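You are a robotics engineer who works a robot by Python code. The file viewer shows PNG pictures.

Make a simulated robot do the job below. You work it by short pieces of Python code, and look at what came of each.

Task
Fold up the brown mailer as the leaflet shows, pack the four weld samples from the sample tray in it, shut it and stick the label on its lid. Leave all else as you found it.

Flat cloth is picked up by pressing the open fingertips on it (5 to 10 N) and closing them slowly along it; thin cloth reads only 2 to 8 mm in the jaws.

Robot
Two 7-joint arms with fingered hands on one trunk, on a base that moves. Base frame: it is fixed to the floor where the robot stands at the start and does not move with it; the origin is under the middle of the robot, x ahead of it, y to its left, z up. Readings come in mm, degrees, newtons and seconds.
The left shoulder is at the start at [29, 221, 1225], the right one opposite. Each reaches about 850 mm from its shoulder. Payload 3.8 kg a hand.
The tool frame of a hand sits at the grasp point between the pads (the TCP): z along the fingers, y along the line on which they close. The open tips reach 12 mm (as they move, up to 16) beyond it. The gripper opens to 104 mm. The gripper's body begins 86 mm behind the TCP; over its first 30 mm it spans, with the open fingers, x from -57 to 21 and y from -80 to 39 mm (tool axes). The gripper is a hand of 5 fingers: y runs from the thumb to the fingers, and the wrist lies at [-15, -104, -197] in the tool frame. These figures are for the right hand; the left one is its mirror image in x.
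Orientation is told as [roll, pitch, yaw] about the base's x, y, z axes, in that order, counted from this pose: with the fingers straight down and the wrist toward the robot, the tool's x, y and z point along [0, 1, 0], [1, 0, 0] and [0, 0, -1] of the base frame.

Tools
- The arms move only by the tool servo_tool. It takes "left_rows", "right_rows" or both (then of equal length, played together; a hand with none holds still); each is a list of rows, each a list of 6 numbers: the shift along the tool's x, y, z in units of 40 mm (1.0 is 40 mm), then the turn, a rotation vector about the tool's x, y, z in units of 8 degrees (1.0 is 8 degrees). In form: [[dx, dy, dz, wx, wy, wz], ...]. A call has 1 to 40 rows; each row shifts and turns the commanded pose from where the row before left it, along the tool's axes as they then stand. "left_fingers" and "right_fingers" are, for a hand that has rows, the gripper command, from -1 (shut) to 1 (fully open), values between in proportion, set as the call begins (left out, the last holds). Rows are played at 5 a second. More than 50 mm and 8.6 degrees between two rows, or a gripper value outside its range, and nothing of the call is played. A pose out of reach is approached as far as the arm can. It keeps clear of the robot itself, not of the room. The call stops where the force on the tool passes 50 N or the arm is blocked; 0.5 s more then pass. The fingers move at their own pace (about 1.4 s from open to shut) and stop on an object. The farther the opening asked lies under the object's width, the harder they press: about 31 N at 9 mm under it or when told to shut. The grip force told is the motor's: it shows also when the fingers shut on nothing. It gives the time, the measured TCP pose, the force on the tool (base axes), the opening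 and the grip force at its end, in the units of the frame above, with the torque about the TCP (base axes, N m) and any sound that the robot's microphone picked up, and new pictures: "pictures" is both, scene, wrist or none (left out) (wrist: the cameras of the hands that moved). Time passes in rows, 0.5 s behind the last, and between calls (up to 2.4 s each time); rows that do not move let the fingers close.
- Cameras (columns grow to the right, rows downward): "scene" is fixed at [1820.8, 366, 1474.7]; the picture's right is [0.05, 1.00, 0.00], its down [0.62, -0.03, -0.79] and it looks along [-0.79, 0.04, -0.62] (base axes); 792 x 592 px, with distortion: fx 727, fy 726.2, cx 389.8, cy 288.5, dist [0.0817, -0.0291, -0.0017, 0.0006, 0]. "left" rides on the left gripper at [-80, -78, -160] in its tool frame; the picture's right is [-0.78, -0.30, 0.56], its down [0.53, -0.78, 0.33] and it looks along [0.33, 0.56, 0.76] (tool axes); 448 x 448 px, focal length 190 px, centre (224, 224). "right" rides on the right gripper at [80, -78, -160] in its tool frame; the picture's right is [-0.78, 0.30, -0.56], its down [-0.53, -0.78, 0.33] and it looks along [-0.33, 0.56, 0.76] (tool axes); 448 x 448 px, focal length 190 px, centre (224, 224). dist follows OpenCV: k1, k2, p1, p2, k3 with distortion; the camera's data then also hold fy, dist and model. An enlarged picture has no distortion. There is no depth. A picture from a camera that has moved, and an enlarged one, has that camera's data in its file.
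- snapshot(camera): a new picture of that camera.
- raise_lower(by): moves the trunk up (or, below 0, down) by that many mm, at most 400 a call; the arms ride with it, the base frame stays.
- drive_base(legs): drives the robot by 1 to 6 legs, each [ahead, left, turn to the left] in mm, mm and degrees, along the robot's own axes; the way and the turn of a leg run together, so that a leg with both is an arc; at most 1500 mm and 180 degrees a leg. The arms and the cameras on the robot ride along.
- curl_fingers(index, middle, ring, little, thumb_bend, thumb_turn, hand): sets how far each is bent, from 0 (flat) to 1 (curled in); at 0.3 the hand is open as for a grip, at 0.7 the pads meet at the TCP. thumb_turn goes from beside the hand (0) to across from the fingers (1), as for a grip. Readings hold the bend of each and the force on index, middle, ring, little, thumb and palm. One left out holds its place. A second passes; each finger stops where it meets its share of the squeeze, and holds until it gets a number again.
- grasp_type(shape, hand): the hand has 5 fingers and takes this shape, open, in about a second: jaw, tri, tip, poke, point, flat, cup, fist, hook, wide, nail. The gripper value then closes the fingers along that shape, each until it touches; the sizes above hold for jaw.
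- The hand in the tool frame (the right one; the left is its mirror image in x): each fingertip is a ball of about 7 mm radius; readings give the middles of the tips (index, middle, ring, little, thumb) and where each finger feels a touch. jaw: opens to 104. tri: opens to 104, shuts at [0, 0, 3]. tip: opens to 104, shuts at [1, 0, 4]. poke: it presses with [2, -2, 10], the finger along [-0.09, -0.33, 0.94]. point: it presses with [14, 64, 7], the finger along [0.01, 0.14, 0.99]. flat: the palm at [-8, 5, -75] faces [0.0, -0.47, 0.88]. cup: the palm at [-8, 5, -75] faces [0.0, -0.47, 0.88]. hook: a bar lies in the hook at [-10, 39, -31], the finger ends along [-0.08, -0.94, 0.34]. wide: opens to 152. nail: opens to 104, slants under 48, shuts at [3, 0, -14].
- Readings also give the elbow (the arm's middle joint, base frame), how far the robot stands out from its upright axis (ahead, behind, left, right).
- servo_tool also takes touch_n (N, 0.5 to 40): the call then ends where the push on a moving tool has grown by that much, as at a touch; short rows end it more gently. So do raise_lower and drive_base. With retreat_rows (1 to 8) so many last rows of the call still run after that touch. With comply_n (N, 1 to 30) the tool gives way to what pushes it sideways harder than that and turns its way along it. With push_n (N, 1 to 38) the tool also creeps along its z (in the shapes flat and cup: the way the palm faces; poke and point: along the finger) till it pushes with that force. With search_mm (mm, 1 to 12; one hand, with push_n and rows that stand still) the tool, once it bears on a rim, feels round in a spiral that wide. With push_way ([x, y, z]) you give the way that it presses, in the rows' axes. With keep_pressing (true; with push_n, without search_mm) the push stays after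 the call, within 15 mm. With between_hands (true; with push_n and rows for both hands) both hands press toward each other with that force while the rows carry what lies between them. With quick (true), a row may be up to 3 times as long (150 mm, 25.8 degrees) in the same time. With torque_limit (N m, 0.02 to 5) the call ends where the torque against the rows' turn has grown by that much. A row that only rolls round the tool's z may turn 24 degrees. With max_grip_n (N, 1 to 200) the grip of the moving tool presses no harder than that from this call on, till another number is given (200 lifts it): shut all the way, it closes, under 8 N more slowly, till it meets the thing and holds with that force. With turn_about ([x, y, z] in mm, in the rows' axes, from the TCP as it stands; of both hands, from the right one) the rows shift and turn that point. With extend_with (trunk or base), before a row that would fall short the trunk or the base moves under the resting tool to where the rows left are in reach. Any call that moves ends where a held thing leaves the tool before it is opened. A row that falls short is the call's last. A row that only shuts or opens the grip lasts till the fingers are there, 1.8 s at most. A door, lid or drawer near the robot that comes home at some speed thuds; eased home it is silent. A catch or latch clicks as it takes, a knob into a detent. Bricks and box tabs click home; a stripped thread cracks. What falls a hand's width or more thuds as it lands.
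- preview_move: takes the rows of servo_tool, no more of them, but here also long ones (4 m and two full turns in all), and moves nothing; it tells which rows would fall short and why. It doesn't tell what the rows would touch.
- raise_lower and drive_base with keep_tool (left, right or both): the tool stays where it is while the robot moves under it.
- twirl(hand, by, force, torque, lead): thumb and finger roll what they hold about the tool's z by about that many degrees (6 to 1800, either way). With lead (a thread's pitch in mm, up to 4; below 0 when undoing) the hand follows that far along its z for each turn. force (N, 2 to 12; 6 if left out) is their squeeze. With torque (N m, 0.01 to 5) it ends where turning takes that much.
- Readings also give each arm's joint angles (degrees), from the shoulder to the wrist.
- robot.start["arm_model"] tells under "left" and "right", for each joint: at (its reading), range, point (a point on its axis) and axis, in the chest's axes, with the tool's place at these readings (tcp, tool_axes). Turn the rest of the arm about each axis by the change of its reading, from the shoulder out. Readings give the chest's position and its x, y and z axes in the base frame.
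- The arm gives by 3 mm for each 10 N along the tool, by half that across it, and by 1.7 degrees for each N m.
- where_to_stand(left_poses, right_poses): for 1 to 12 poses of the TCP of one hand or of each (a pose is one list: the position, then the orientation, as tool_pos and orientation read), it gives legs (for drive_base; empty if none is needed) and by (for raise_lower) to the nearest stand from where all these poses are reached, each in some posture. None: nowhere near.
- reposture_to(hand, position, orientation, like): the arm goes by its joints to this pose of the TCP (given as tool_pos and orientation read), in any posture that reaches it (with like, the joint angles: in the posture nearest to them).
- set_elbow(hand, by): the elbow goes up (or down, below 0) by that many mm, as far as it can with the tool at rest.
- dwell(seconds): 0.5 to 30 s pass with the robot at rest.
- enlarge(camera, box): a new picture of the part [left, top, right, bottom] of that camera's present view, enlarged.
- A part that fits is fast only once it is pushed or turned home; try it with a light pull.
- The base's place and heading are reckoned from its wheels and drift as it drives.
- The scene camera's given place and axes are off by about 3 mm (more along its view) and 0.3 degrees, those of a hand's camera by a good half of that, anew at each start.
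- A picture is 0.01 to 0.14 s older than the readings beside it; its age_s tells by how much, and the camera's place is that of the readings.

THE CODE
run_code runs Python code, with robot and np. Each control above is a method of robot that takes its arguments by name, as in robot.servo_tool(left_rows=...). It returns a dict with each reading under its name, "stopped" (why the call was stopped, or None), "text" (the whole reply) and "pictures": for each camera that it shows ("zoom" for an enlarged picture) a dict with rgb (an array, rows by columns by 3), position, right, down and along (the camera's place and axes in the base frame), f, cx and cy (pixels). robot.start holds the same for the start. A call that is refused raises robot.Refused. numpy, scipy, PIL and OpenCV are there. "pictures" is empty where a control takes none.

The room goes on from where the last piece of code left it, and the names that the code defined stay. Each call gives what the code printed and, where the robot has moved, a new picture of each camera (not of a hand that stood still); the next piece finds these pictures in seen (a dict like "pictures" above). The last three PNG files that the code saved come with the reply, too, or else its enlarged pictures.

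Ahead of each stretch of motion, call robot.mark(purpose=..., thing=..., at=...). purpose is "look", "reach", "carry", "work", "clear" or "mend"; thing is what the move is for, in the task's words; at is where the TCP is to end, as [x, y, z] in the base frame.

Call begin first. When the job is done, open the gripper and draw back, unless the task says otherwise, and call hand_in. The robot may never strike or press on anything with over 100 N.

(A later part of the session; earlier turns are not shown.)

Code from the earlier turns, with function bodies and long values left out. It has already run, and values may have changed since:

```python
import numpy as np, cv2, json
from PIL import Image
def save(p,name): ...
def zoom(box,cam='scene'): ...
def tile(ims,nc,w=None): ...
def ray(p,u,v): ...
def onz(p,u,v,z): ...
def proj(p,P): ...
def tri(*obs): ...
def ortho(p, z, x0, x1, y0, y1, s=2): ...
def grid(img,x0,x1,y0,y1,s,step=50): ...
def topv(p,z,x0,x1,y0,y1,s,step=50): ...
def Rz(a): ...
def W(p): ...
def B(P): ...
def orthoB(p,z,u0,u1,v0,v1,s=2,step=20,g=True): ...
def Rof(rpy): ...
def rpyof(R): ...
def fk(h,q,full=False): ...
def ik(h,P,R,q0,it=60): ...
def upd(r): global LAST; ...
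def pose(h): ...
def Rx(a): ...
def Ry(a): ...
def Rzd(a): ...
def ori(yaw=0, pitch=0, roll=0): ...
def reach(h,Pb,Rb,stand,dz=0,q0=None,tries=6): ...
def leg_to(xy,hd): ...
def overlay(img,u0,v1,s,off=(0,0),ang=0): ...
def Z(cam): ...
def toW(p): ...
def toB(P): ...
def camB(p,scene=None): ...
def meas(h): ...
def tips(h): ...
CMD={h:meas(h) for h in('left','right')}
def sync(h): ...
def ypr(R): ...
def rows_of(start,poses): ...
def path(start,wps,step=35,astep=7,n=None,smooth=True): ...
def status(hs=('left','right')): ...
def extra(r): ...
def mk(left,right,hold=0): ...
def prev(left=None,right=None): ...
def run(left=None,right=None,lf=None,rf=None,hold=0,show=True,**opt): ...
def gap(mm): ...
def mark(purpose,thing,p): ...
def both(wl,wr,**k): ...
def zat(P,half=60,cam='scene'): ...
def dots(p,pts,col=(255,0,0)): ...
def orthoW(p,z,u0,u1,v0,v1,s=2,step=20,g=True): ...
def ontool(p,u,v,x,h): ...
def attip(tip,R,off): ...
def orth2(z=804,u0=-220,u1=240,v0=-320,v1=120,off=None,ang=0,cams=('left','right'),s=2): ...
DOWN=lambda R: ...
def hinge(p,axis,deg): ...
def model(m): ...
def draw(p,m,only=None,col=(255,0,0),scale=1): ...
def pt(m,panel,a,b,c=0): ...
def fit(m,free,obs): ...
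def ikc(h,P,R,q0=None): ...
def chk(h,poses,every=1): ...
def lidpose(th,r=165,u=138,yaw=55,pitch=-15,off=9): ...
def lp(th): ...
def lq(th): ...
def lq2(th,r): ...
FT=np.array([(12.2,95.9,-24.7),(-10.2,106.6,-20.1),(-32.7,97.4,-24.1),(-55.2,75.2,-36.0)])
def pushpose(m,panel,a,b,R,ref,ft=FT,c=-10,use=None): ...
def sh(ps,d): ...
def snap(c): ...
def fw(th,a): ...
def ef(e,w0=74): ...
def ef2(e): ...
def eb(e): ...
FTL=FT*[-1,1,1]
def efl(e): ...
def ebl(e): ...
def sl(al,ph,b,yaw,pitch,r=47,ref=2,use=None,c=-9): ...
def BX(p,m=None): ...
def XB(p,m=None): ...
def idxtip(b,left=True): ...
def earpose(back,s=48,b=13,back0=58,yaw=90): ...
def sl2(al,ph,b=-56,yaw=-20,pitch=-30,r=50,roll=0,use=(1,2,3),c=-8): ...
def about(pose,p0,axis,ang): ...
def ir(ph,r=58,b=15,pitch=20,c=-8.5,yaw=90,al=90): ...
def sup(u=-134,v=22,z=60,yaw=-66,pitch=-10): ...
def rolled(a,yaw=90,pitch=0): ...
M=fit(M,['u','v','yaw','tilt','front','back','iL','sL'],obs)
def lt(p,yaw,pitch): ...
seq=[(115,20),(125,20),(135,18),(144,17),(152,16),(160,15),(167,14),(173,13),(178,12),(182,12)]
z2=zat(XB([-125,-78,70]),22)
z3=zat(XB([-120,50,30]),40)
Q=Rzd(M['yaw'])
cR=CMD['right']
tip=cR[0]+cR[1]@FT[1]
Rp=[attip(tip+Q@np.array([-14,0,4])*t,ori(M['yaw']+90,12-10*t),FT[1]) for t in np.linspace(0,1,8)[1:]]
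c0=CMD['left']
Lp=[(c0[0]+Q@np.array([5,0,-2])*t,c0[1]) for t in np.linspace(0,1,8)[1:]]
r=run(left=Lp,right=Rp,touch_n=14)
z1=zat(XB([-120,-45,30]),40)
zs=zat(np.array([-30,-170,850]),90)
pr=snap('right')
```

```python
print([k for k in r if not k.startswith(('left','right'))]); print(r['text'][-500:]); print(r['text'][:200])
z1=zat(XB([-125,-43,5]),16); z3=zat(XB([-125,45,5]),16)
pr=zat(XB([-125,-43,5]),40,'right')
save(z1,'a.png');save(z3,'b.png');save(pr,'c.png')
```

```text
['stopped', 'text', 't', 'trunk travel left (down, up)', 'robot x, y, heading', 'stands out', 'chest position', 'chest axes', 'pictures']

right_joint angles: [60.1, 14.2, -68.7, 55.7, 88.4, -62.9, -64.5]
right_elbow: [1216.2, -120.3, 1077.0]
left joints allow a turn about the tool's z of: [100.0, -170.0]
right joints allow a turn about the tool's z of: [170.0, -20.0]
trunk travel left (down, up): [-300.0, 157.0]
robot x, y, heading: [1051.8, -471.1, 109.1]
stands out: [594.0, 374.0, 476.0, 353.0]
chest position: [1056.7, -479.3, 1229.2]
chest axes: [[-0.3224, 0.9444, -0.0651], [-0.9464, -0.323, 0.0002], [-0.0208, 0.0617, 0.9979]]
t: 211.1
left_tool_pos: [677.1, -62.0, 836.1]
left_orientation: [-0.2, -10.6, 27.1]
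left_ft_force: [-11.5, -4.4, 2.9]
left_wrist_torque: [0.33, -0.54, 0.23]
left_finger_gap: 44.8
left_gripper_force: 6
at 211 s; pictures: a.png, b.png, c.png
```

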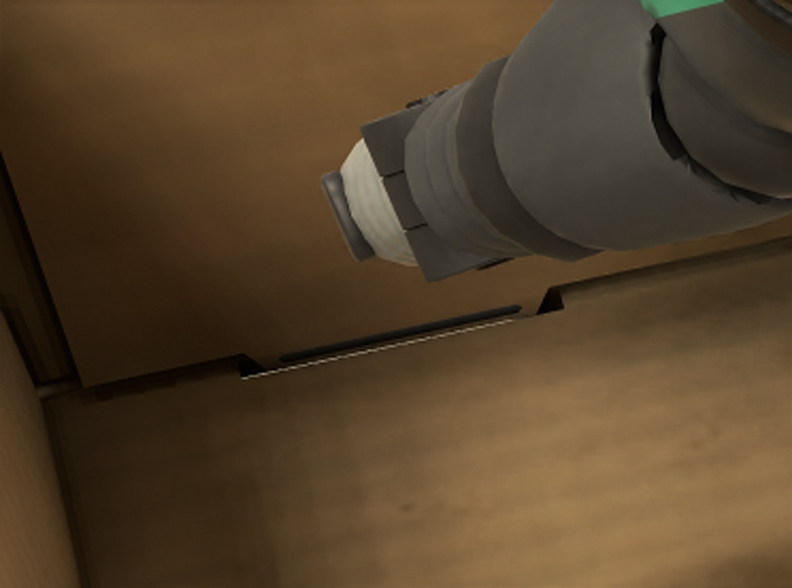

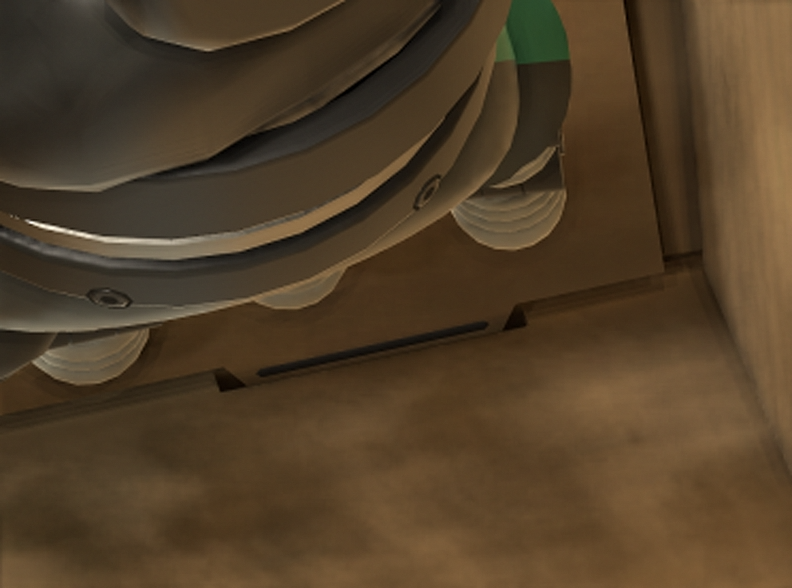

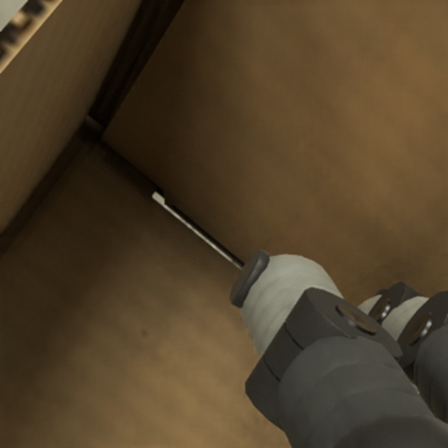

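```python
cR=CMD['right']; c0=CMD['left']
Rp=[(cR[0]+Q@np.array([-7,0,-1])*t,cR[1]) for t in np.linspace(0,1,5)[1:]]
Lp=[(c0[0]+Q@np.array([4,0,0])*t,c0[1]) for t in np.linspace(0,1,5)[1:]]
r=run(left=Lp,right=Rp,touch_n=14)
print([k for k in r if not k.startswith(('left','right'))])
z1=zat(XB([-125,-43,5]),16); z3=zat(XB([-125,45,5]),16)
pr=zat(XB([-125,-43,5]),40,'right')
save(z1,'a.png');save(z3,'b.png');save(pr,'c.png')
print([BX(t).round(1).tolist() for t in tips('left')],[BX(t).round(1).tolist() for t in tips('right')])
```

```text
>> None | left_touch: [-, [7.6, 94.6, 2.2], [29.5, 100.9, -18.2], -, -] | right_touch: [-, [-11.0, 111.2, -13.5], -, -, -] | left joints allow a turn about the tool's z of: [100.0, -170.0] | right joints allow a turn about the tool's z of: [160.0, -20.0]
left tcp [-212.2 -205.   836.8] ypr [-80.5 -11.2  -0. ] cmd-err [-5.9  1.8  4. ] F [-19.1  -1.9   6.2] gap 45.0 ff [0.1, 9.6, 8.8, 0.0, 0.0, 0.0] elbow [-392. -537. 1050.] q [ 38.  42. -35.  71.  99. -73. -80.]
    idx [-157.7 -194.3  853. ] mid [-131.6 -179.5  854.1] ring [-131.4 -157.9  874.5] thumb [-160.1 -237.4  894.2]
right tcp [  -2.7 -184.4  807. ] ypr [92.8  1.4  0. ] cmd-err [10.8  1.9 -0.1] F [22.5  1.3  6.1] gap 0.2 ff [0.0, 22.7, 0.1, 0.0, 0.1, 0.0] elbow [ 276. -431. 1074.] q [ 60.  14. -68.  55.  88. -62. -65.]
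    idx [ -99.6 -201.3  829.8] mid [-106.3 -178.8  819. ] ring [-102.  -156.8  828.8] thumb [ -57.3 -228.3  852.4]
['stopped', 'text', 't', 'trunk travel left (down, up)', 'robot x, y, heading', 'stands out', 'chest position', 'chest axes', 'pictures']
[[-169.9, 2.9, 50.2], [-142.9, 16.0, 51.3], [-141.3, 37.5, 71.7], [-163.7, 58.1, 84.3], [-175.0, -40.0, 91.4]] [[-112.3, -7.8, 27.0], [-117.6, 15.1, 16.2], [-111.9, 36.8, 26.0], [-89.4, 59.5, 39.0], [-71.8, -37.4, 49.6]]
at 212 s; pictures: scene, a.png, b.png, c.png
```

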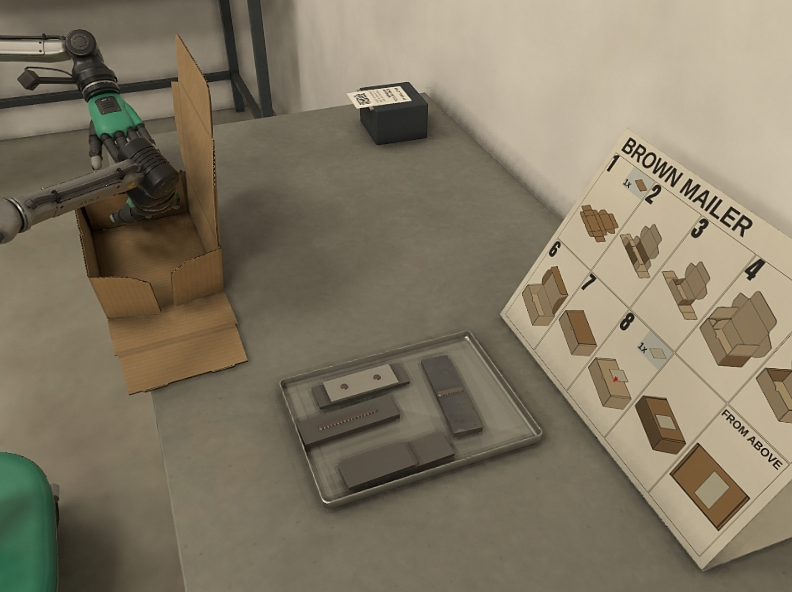

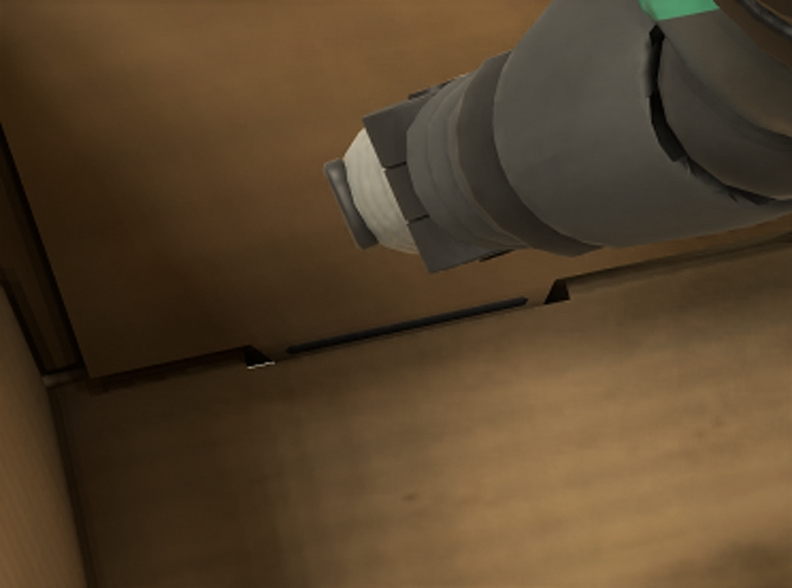

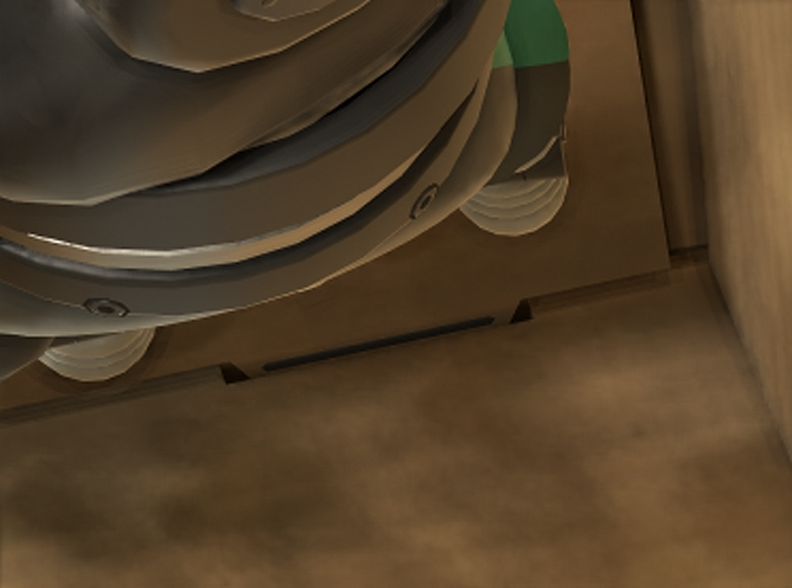

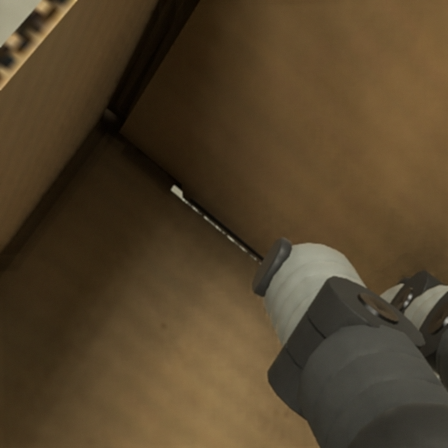

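```python
cR=CMD['right']; c0=CMD['left']
Rp=[(cR[0]+Q@np.array(d,float),cR[1]) for d in [(6,0,0),(13,0,0),(20,0,1),(27,0,4)]]
Lp=[(c0[0]+Q@np.array(d,float),c0[1]) for d in [(-5,0,0),(-10,0,0),(-14,0,0),(-16,0,0)]]
mark('clear','mailer left inner wall',Rp[-1][0])
r=run(left=Lp,right=Rp)
z1=zat(XB([-125,-43,5]),16); zs=zat(np.array([-30,-170,850]),90)
pr=zat(XB([-125,-43,5]),40,'right')
save(z1,'a.png');save(zs,'b.png');save(pr,'c.png')
print([BX(t).round(1).tolist() for t in tips('left')],[BX(t).round(1).tolist() for t in tips('right')])
```

```text
>> None | left joints allow a turn about the tool's z of: [100.0, -230.0] | right joints allow a turn about the tool's z of: [180.0, -30.0]
left tcp [-222.  -206.4  832.7] ypr [-81.7  -9.8  -0.5] cmd-err [ 0.3  1.4 -0.1] F [-0.4  0.1  0.1] gap 44.8 ff [0.1, 0.1, 0.2, 0.0, 0.0, 0.1] elbow [-392. -535. 1053.] q [ 39.  42. -36.  70.  98. -74. -80.]
    idx [-165.9 -195.3  847.6] mid [-136.9 -182.9  851.9] ring [-136.6 -161.   872.9] thumb [-169.3 -239.4  889.3]
right tcp [  15.  -185.3  811.3] ypr [93.6  2.1  0.2] cmd-err [ 1.5 -0.7  0.2] F [-0.6 -0.1 -0.4] gap 0.2 ff [0.0, 0.0, 0.0, 0.0, 0.0, 0.0] elbow [ 293. -431. 1078.] q [ 61.  17. -70.  59.  90. -63. -64.]
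    idx [ -82.  -203.6  833. ] mid [ -88.5 -180.9  822.5] ring [ -84.9 -159.1  831.8] thumb [ -39.6 -229.9  856.2]
[[-178.1, 2.4, 44.8], [-148.3, 13.0, 49.1], [-146.7, 34.7, 70.1], [-171.0, 56.4, 78.1], [-184.3, -41.4, 86.5]] [[-94.9, -11.1, 30.2], [-100.0, 11.9, 19.7], [-95.0, 33.5, 29.0], [-73.0, 56.5, 42.1], [-54.2, -40.1, 53.4]]
at 214 s; pictures: scene, right, left, a.png, b.png, c.png
```

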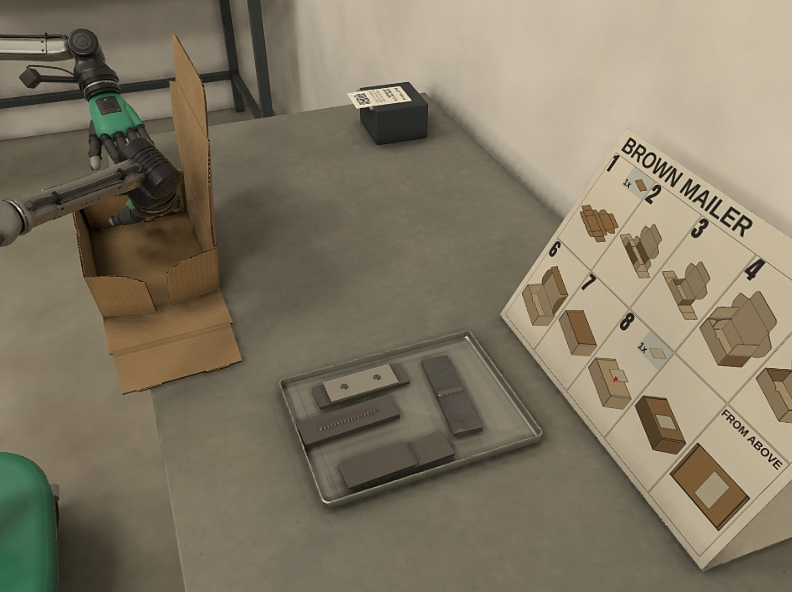

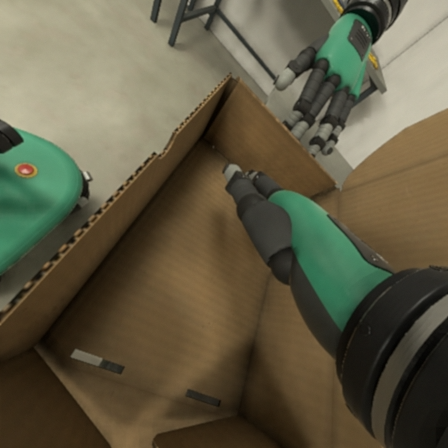

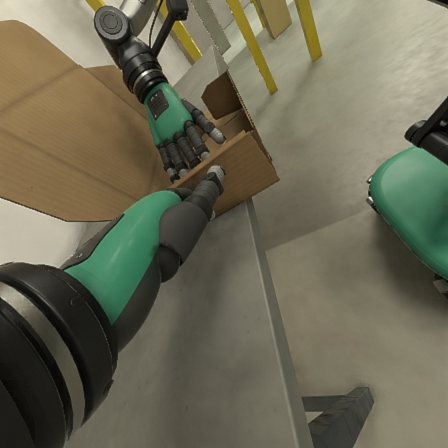

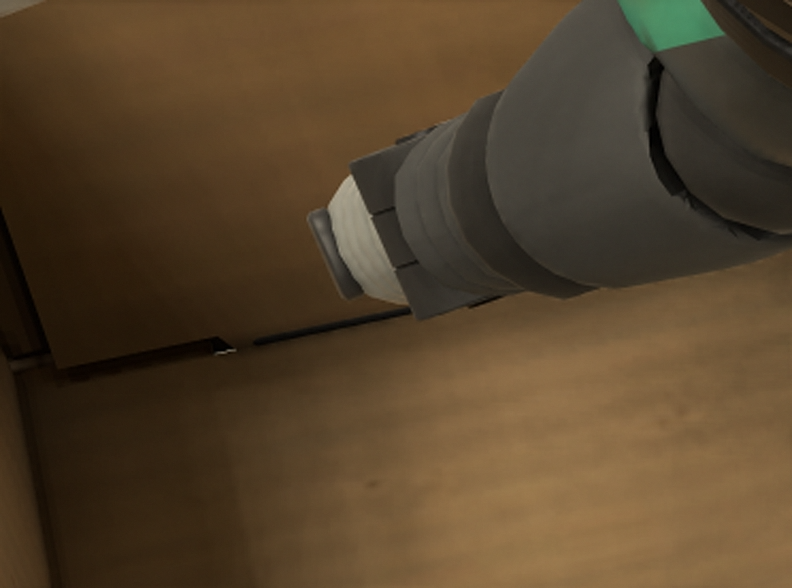

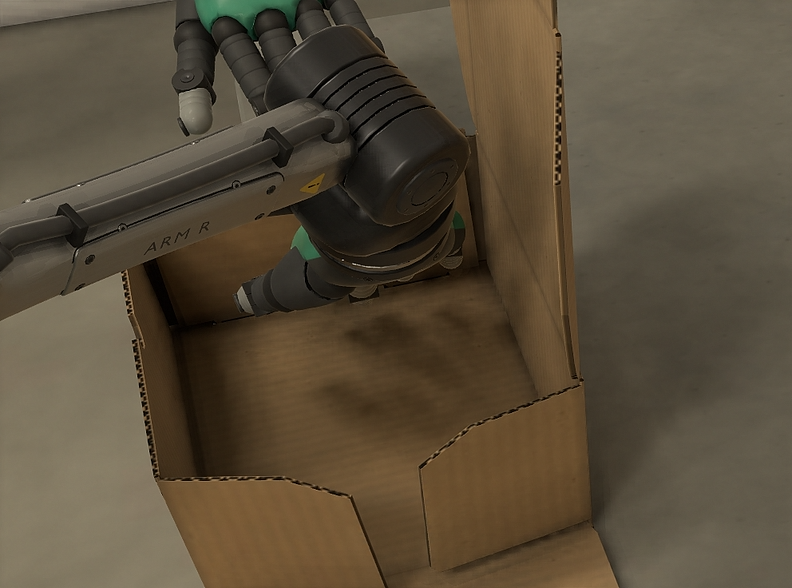

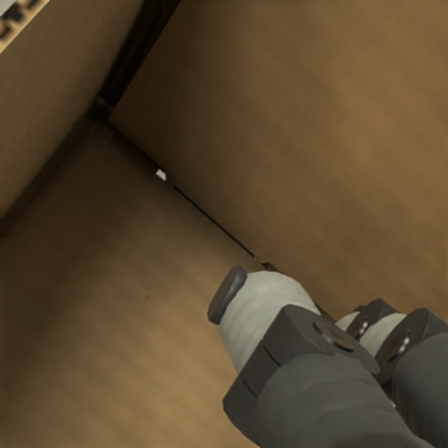

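```python
zs=zat(np.array([80,-170,840]),130); pr=snap('right'); pl=snap('left')
M.update(u=2,v=-189,yaw=2.5,iL=180,sL=89,front=86,back=86,efR=77,ebR=77,efL=90,ebL=90)
Image.fromarray(draw(zs,M)).save('a.png');Image.fromarray(draw(pl,M,scale=2)).save('b.png');Image.fromarray(draw(pr,M,scale=2)).save('c.png')
```

```text
at 214 s; pictures: a.png, b.png, c.png
```

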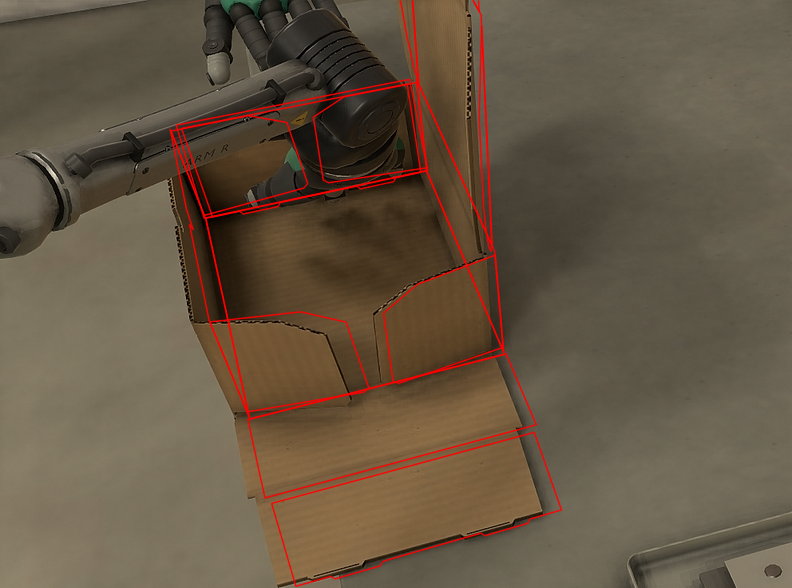

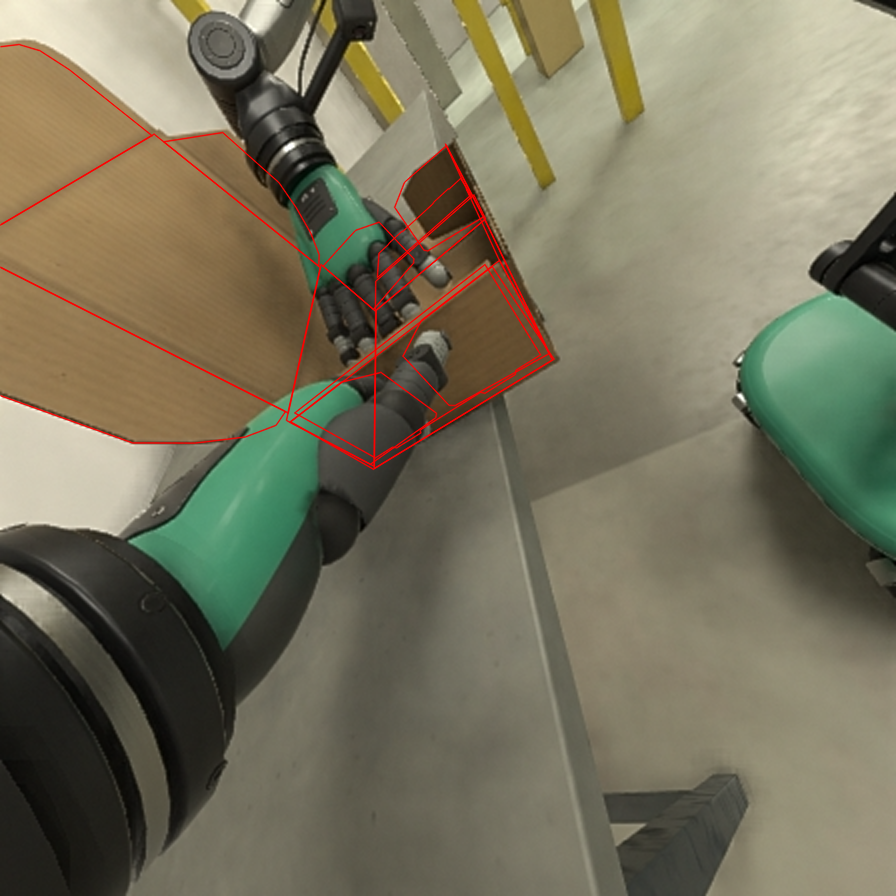

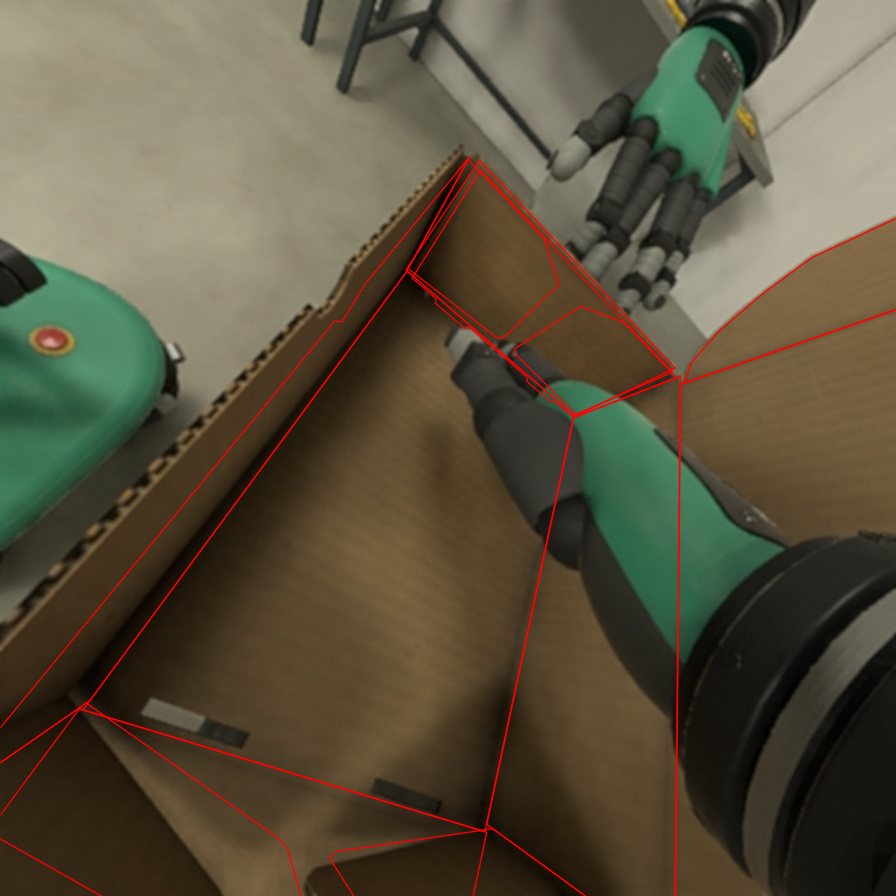

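```python
obs=[(zs,'base',124,-82,234,414),(zs,'sR',202,-82,248,497),(zs,'sR',202,82,521,428),(zs,'iR',283,76,542,513),(zs,'iR',283,-76,278,587),(zs,'base',124,82,497,357),(zs,'front',121.5,-159,191,321),(zs,'back',121.5,160,487,255),(zs,'efR',197.5,-141,326,335),(zs,'efR',197.5,-88,351,400),(zs,'ebR',197.5,141,374,314),(zs,'ebR',197.5,88,381,381),(zs,'lid',114,318,470,12),
(pr,'base',118,-60,72.5,353.5),(pr,'base',118,-27,123.5,369.5),(pr,'base',118,27,186.5,394),(pr,'base',118,60,219.5,402.5),(pr,'front',-121.5,-159,231,74),(pr,'sL',-202,-82,238.5,78),(pr,'sL',-202,82,337,185),(pr,'base',-116,-79,206,138),
(pl,'base',-124,-82,279,179.5),(pl,'sL',-202,-82,246,131),(pl,'front',121.5,-159,226,72)]
M=fit(M,['u','v','yaw','front','back','efR','ebR','sL','lid','z'],obs)
Image.fromarray(draw(zs,M)).save('a.png');Image.fromarray(draw(pr,M,scale=2)).save('c.png')
print(pt(M,'iR',255,-77),pt(M,'sR',202,-82))
print(BX(onz(zs,341,585,801)) if True else 0)
```

```text
{'u': 2.9, 'v': -192.9, 'yaw': 1.3, 'front': 84.7, 'back': 85.0, 'efR': 67.2, 'ebR': 76.6, 'sL': 90.2, 'lid': -0.4, 'z': 804.0} res mm [ 1.3  3.8  0.9  1.2  1.8  0.6  2.2  1.7 -1.3  1.1 -0.5 -0.2  1.6 -0.5
 -0.  -0.7  0.7  0.2  1.1  0.5 -0.4 -0.7  0.5  0.6  0.3  3.3  1.6 -3.
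 -1.1 -1.8  0.5 -3.3  0.2 -0.2  2.1 -0.3  0.4 -0.2  0.4 -0.3 -4.3 -0.3
 -3.6 -2.  -0.2 -0.3 -0.8 -8.6]
[ 259.58129006 -264.09491086  804.        ] [ 206.70836844 -270.29605258  804.        ]
[290.97558502 -42.65000953  -3.        ]
at 214 s; pictures: a.png, c.png
```

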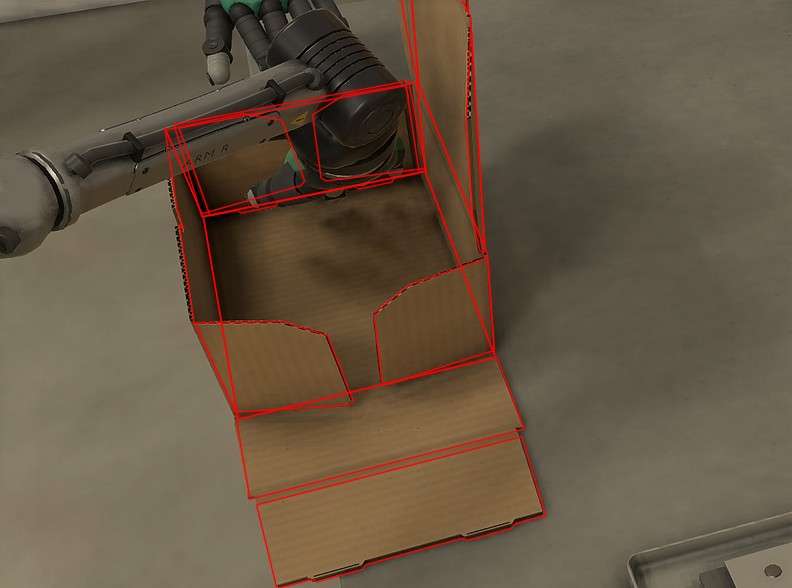

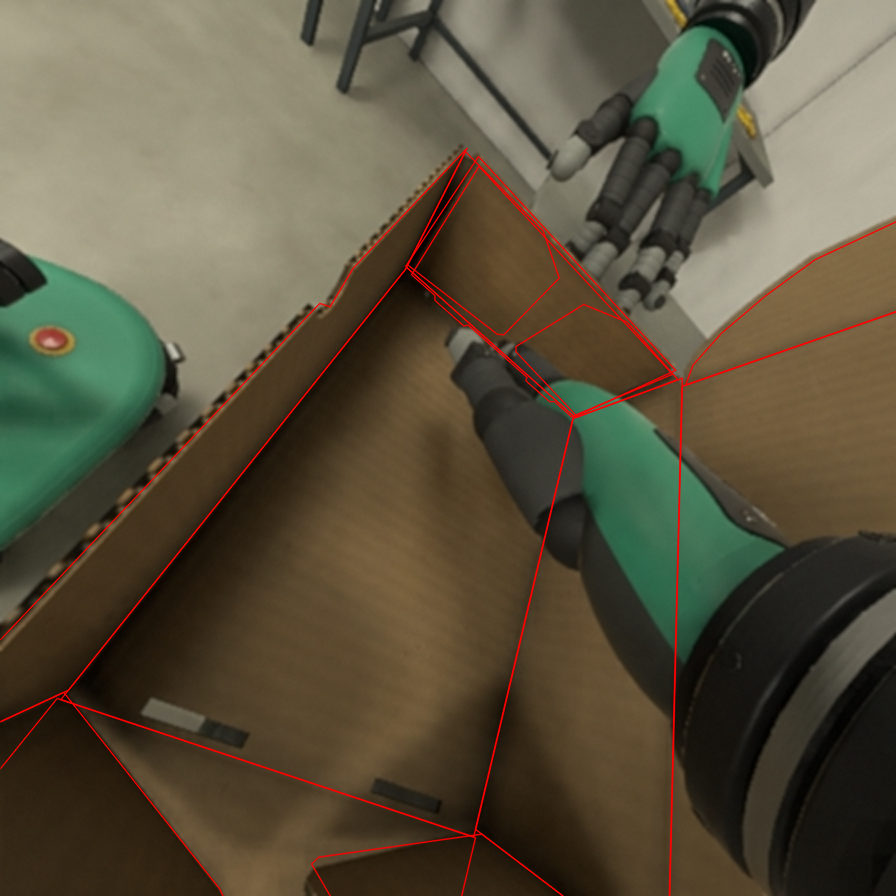

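```python
M['z']=803.5
def rt(p,yaw,pitch,ref=1): return attip(XB(p),ori(M['yaw']+yaw,pitch),FT[ref])
def lt(p,yaw,pitch,ref=1): return attip(XB(p),ori(M['yaw']+yaw,pitch),FTL[ref])
print(BX(CMD['left'][0]+CMD['left'][1]@FTL[1]),BX(CMD['right'][0]+CMD['right'][1]@FT[1]))
wr=[rt((-55,8,60),91,8),rt((40,-8,104),90,15),rt((150,-25,104),90,18),rt((176,-25,70),90,18),rt((174,-25,40),90,18)]
wl=[lt((-146,17,80),-84,-4),lt((-128,14,104),-85,6),lt((-70,10,102),-86,22),lt((-8,8,60),-87,34),lt((2,8,14),-87,36)]
d=both(wl,wr,step=38)
print(len(d['left']))
for a,b in zip(d['left'],d['right']): print(BX(a[0]+a[1]@FTL[1]).round(),BX(b[0]+b[1]@FT[1]).round())
prev(**d); chk('left',d['left'],4)
```

```text
[-125.98384339   12.66508359   67.63074112] [-96.75348626  13.94432011  23.94391376]
11
[-145.   17.   77.] [-77.  11.  44.]
[-142.   16.   89.] [-54.   8.  61.]
[-132.   15.  102.] [-29.   3.  78.]
[-120.   13.  106.] [-1. -1. 94.]
[-102.   12.  108.] [ 28.  -6. 103.]
[-83.  11. 106.] [ 60. -12. 105.]
[-62.  10.  98.] [ 95. -18. 105.]
[-34.   9.  85.] [128. -23. 105.]
[-12.   8.  67.] [156. -25. 102.]
[-2.  8. 46.] [176. -25.  72.]
[ 2.  8. 14.] [174. -25.  40.]
every row is in reach
left fingertips at the last pose, as now bent (base frame): [[839.0, 1.0, 834.0], [858.0, 18.0, 815.0], [866.0, 45.0, 827.0], [849.0, 62.0, 849.0], [876.0, -30.0, 870.0]]
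right fingertips at the last pose, as now bent (base frame): [[1069.0, 33.0, 852.0], [1059.0, 54.0, 841.0], [1054.0, 75.0, 851.0], [1063.0, 102.0, 869.0], [1108.0, 16.0, 886.0]]
0 [-245. -203.  851.] [ 42.  45. -38.  71.  96. -77. -79.] 0.0 0.0 [-400. -531. 1067.]
4 [-206. -204.  918.] [ 56.  44. -51.  84.  82. -85. -55.] 0.0 0.0 [-394. -494. 1104.]
8 [-109. -203.  910.] [ 68.  26. -68.  79.  68. -91. -39.] 0.0 0.0 [-311. -432. 1118.]
10 [ -92. -202.  864.] [ 65.  20. -70.  72.  63. -89. -39.] 0.0 0.0 [-283. -429. 1100.]
at 214 s; pictures: scene
```

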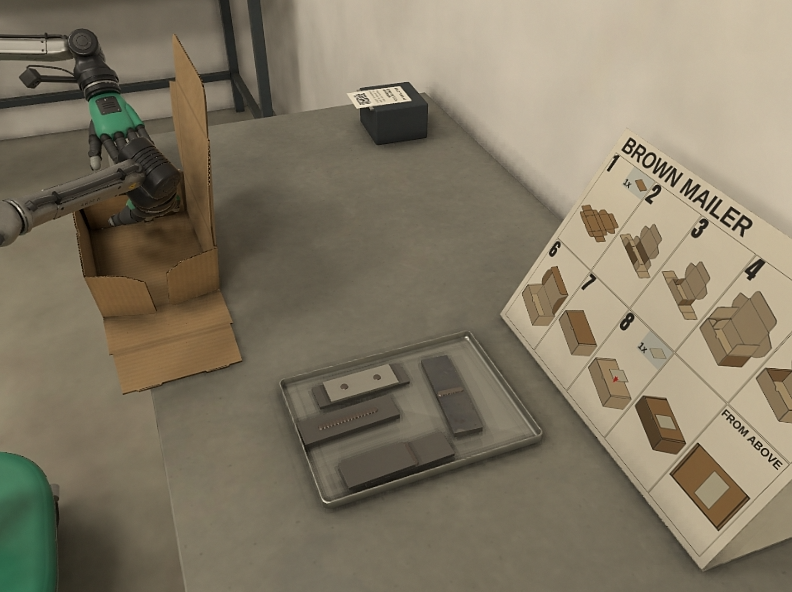

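```python
wl[0]=lt((-156,16,80),-84,-4); wl[1]=lt((-132,14,106),-85,6); wl[-1]=lt((2,8,13),-87,36)
d=both(wl,wr,step=38)
mark('reach','mailer base and front-right ear',d['right'][-1][0])
r=run(**d,lf=1)
mark('work','mailer base (hold down)',CMD['left'][0])
r=run(left=[CMD['left']],hold=3,push_n=13,push_way=DOWN(CMD['left'][1]),keep_pressing=True)
zs=zat(np.array([80,-170,840]),130); pr=snap('right'); pl=snap('left')
Image.fromarray(draw(zs,M)).save('a.png');Image.fromarray(draw(pl,M,scale=2)).save('b.png');Image.fromarray(draw(pr,M,scale=2)).save('c.png')
print([BX(t).round(1).tolist() for t in tips('left')],[BX(t).round(1).tolist() for t in tips('right')])
```

```text
>> None | left joints allow a turn about the tool's z of: [40.0, -120.0] | right joints allow a turn about the tool's z of: [210.0, -120.0]
left tcp [ -90.1 -201.2  862.5] ypr [-85.8  36.2  -0.1] cmd-err [ 2.2  1.1 -0.4] F [-0.4  0.3 -0.3] gap 0.0 ff [0.0, 0.0, 0.1, 0.0, 0.0, 0.0] elbow [-275. -435. 1088.] q [ 63.  18. -66.  71.  59. -92. -40.]
    idx [   3.2 -205.3  825.5] mid [ 6.000e-01 -1.833e+02  8.142e+02] ring [   1.  -161.7  824.2] thumb [ -15.2 -236.1  867.1]
right tcp [ 287.6 -222.4  859. ] ypr [91.5 18.   0.3] cmd-err [ 2.4 -0.7  1.7] F [ 0.1 -0.3 -0.2] gap 0.2 ff [0.0, 0.0, 0.0, 0.1, 0.1, 0.0] elbow [ 456. -502. 1132.] q [ 62.  54. -69.  84.  90. -74. -66.]
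    idx [ 187.8 -237.1  853. ] mid [ 184.9 -213.9  841.5] ring [ 186.8 -192.5  851.8] thumb [ 221.3 -265.1  886.5]
  >> None | left_mean force: [-1.92, -0.63, 6.01] | left_still pressing with: 13 | left_touch: [-, [9.5, 106.6, -12.0], -, -, -] | right_mean force: [-0.2, 0.04, -0.08] | left joints allow a turn about the tool's z of: [40.0, -150.0]
left tcp [ -91.8 -200.7  852.5] ypr [-85.6  34.8   0.3] cmd-err [0. 0. 0.] F [-4.1 -0.4  8.9] gap 0.0 ff [0.0, 9.8, 0.0, 0.1, 0.1, 0.1] elbow [-278. -436. 1084.] q [ 62.  19. -65.  71.  58. -90. -41.]
    idx [   2.3 -204.5  817.7] mid [   1.5 -183.5  806.7] ring [ 2.000e-01 -1.609e+02  8.167e+02] thumb [ -17.1 -235.6  858.7]
[[-0.8, -11.6, 14.2], [-1.2, 9.5, 3.2], [-2.0, 32.0, 13.2], [-13.3, 53.9, 36.1], [-20.9, -42.2, 55.2]] [[182.6, -48.7, 50.1], [180.2, -25.5, 38.6], [182.6, -4.1, 48.9], [200.1, 19.0, 67.5], [215.4, -77.5, 83.6]]
at 218 s; pictures: scene, right, left, a.png, b.png, c.png
```

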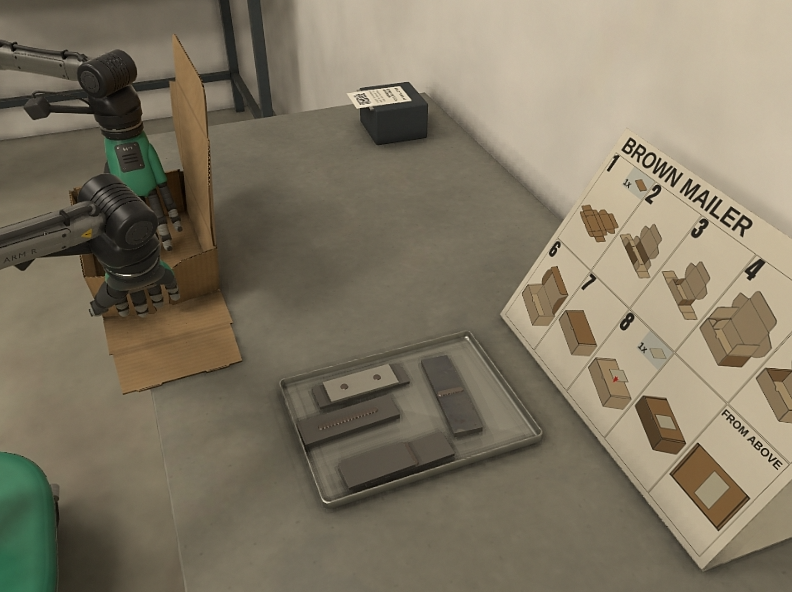

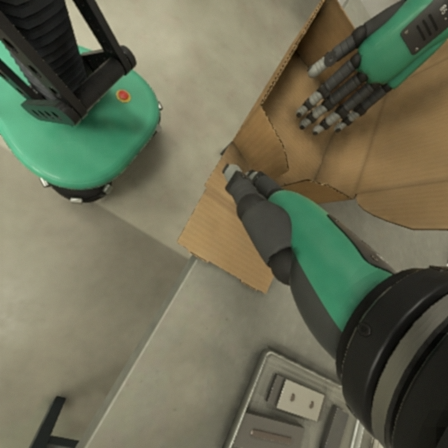

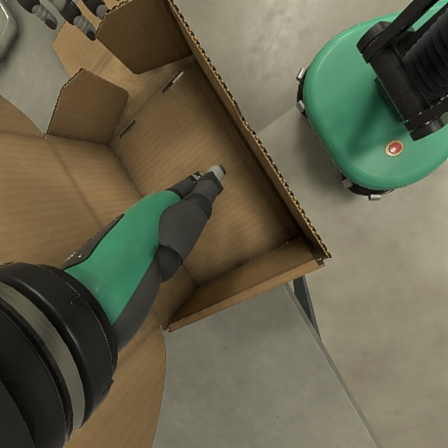

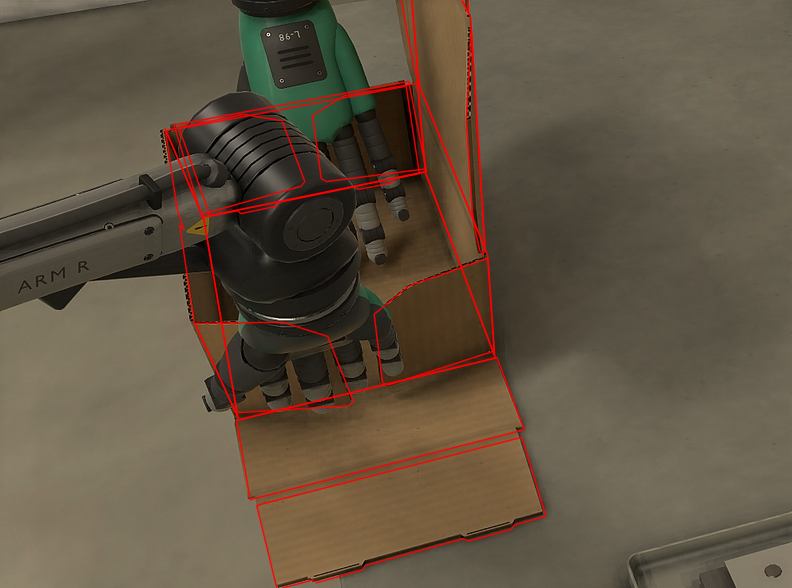

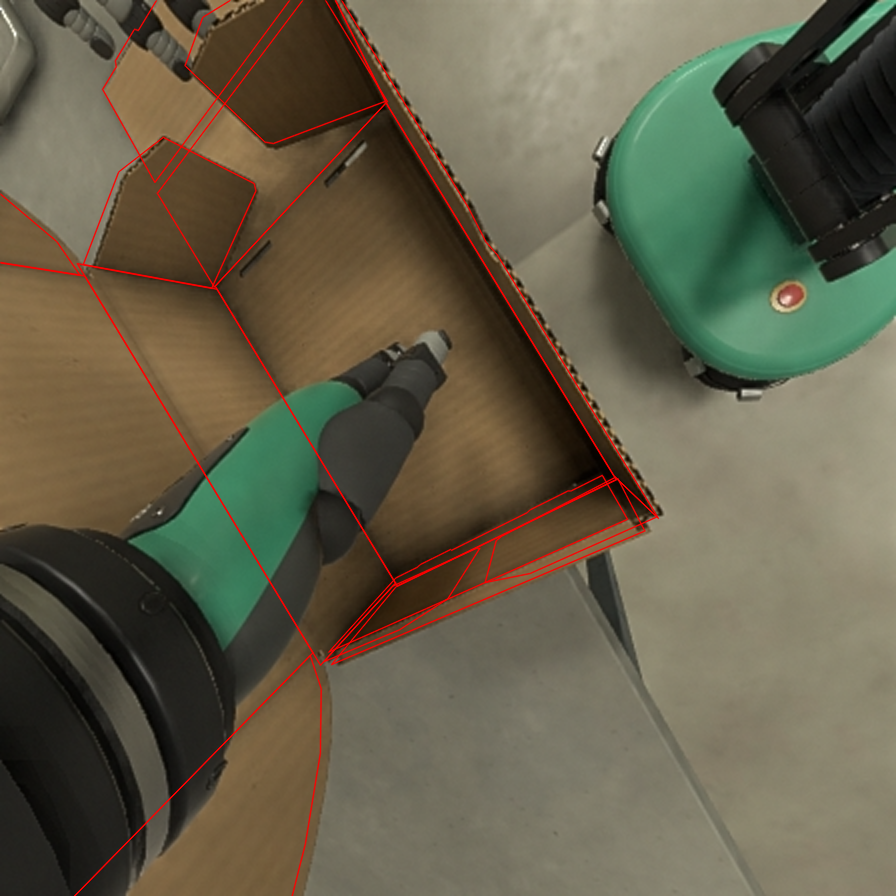

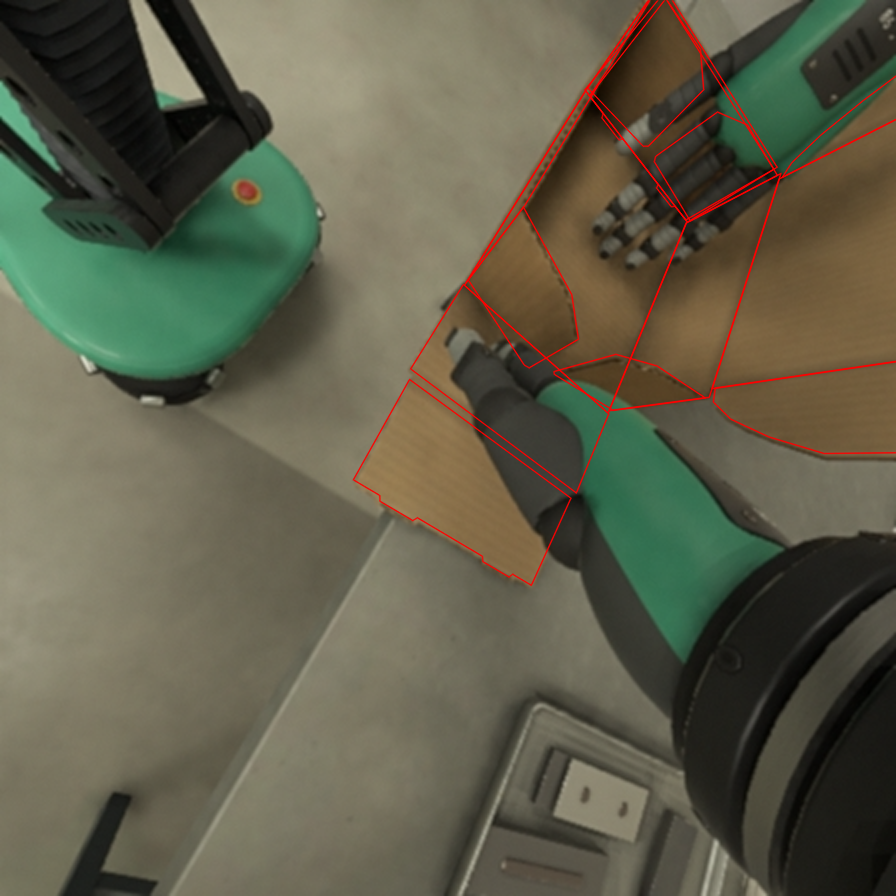

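```python
def sr(al,ph,b,yaw,pitch,r=50,ref=2,use=(0,1,2,3),c=-9):
    return pushpose({**M,'sR':al,'iR':ph},'iR',208.5+r,b,ori(M['yaw']+yaw,pitch),ref,ft=FT,use=use,c=c)
u0=sr(0,0,-62,44,-12,r=55,use=(2,))
print([BX(u0[0]+u0[1]@f).round().tolist() for f in FT])
nud=path(CMD['right'],[rt((117,-29,37),90,18)],step=20)
Q=Rzd(M['yaw'])
under=(u0[0]+Q@[0,-5,-22],u0[1])
ps=path(nud[-1],[rt((175,-45,42),86,14),rt((228,-105,36),66,2),(u0[0]+Q@[0,-62,5],ori(M['yaw']+48,-10)),(u0[0]+Q@[0,-42,-24],u0[1]),under],step=34)
for P,R in ps: print(BX(P+R@FT[1]).round(),BX(P+R@FT[2]).round(),BX(P+R@FT[3]).round())
prev(right=nud+ps)
```

```text
[[232.0, -94.0, -9.0], [240.0, -71.0, -11.0], [264.0, -62.0, -9.0], [296.0, -64.0, -2.0]]
[149. -34.  40.] [157. -12.  46.] [176.  10.  64.]
[173. -44.  42.] [182. -22.  48.] [202.  -1.  65.]
[190. -54.  44.] [202. -33.  50.] [224. -14.  66.]
[207. -71.  43.] [220. -52.  49.] [245. -35.  64.]
[220. -91.  40.] [236. -72.  45.] [263. -58.  59.]
[ 228. -105.   36.] [246. -88.  40.] [275. -77.  53.]
[ 230. -118.   28.] [ 249. -103.   32.] [280. -94.  43.]
[ 230. -130.   15.] [ 250. -117.   18.] [ 282. -112.   28.]
[ 231. -137.   -1.] [ 253. -126.    2.] [ 285. -123.   11.]
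[ 236. -130.  -21.] [ 259. -121.  -19.] [ 292. -121.  -12.]
[ 240. -107.  -35.] [264. -98. -33.] [ 296. -100.  -26.]
[240. -76. -33.] [264. -67. -31.] [296. -69. -24.]
every row is in reach
right fingertips at the last pose, as now bent (base frame): [[1134.0, 0.0, 774.0], [1136.0, 25.0, 766.0], [1153.0, 41.0, 773.0], [1184.0, 50.0, 781.0], [1160.0, -45.0, 788.0]]
at 218 s; pictures: scene
```

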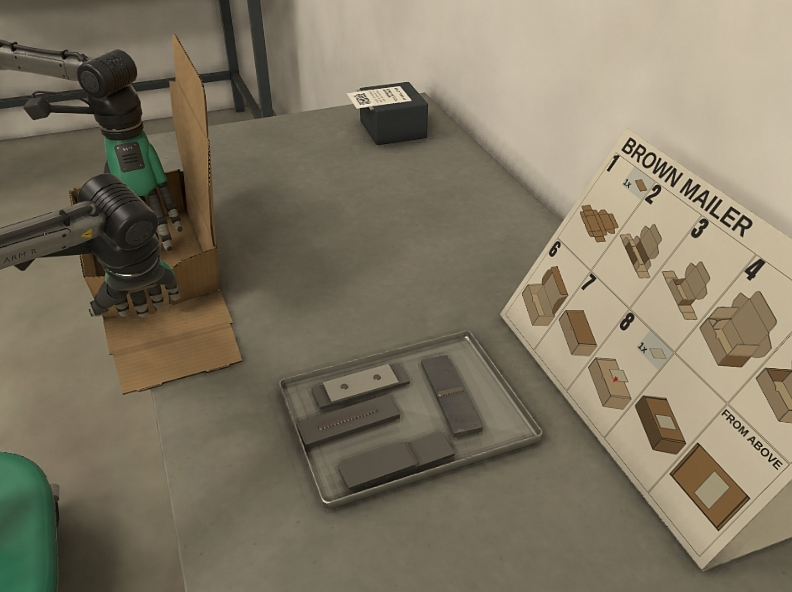

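```python
mark('work','mailer front-right ear',nud[-1][0])
r=run(right=nud+[nud[-1]],show=False)
mark('reach','mailer right side flap',ps[-1][0])
r=run(right=ps)
M['efR']=80
zs=zat(np.array([120,-190,830]),110); pr=snap('right'); pl=snap('left')
Image.fromarray(draw(zs,M)).save('a.png');Image.fromarray(draw(pl,M,scale=2)).save('b.png');Image.fromarray(draw(pr,M,scale=2)).save('c.png')
status(['left'])
```

```text
>> None | left_still pressing with: 13 | left_touch: [-, [8.8, 114.0, -20.1], -, -, -] | right_touch: [-, [-6.8, 112.7, -16.6], -, -, -] | right joints allow a turn about the tool's z of: [200.0, -130.0]
  >> None | left_still pressing with: 13 | left_touch: [-, [9.1, 112.9, -17.8], -, -, -] | right joints allow a turn about the tool's z of: [50.0, -170.0]
right tcp [ 311.4 -341.3  730.2] ypr [ 45.4 -11.5   0.3] cmd-err [ 2.4 -0.7  1.5] F [0.1 0.2 0.2] gap 96.0 ff [0.0, 0.0, 0.0, 0.0, 0.0, 0.0] elbow [ 511. -655. 1123.] q [  3.  74. -46.  99. 140. -14. -91.]
    idx [ 238.8 -286.6  774.3] mid [ 249.9 -264.8  765.4] ring [ 268.7 -254.3  772.8] thumb [ 250.6 -338.8  787.4]
left tcp [ -86.5 -201.   849.1] ypr [-85.6  33.5   0.6] cmd-err [ 5.4 -0.3 -3.4] F [ 0.3 -0.1 11.9] gap 0.0 ff [0.0, 11.8, 0.0, 0.1, 0.0, 0.0] elbow [-276. -440. 1082.] q [ 61.  19. -65.  71.  58. -88. -42.]
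    idx [   8.4 -204.9  816.4] mid [  11.5 -182.9  807.1] ring [   6.5 -161.3  815.6] thumb [ -11.9 -236.1  856.7]
at 224 s; pictures: scene, right, left, a.png, b.png, c.png
```

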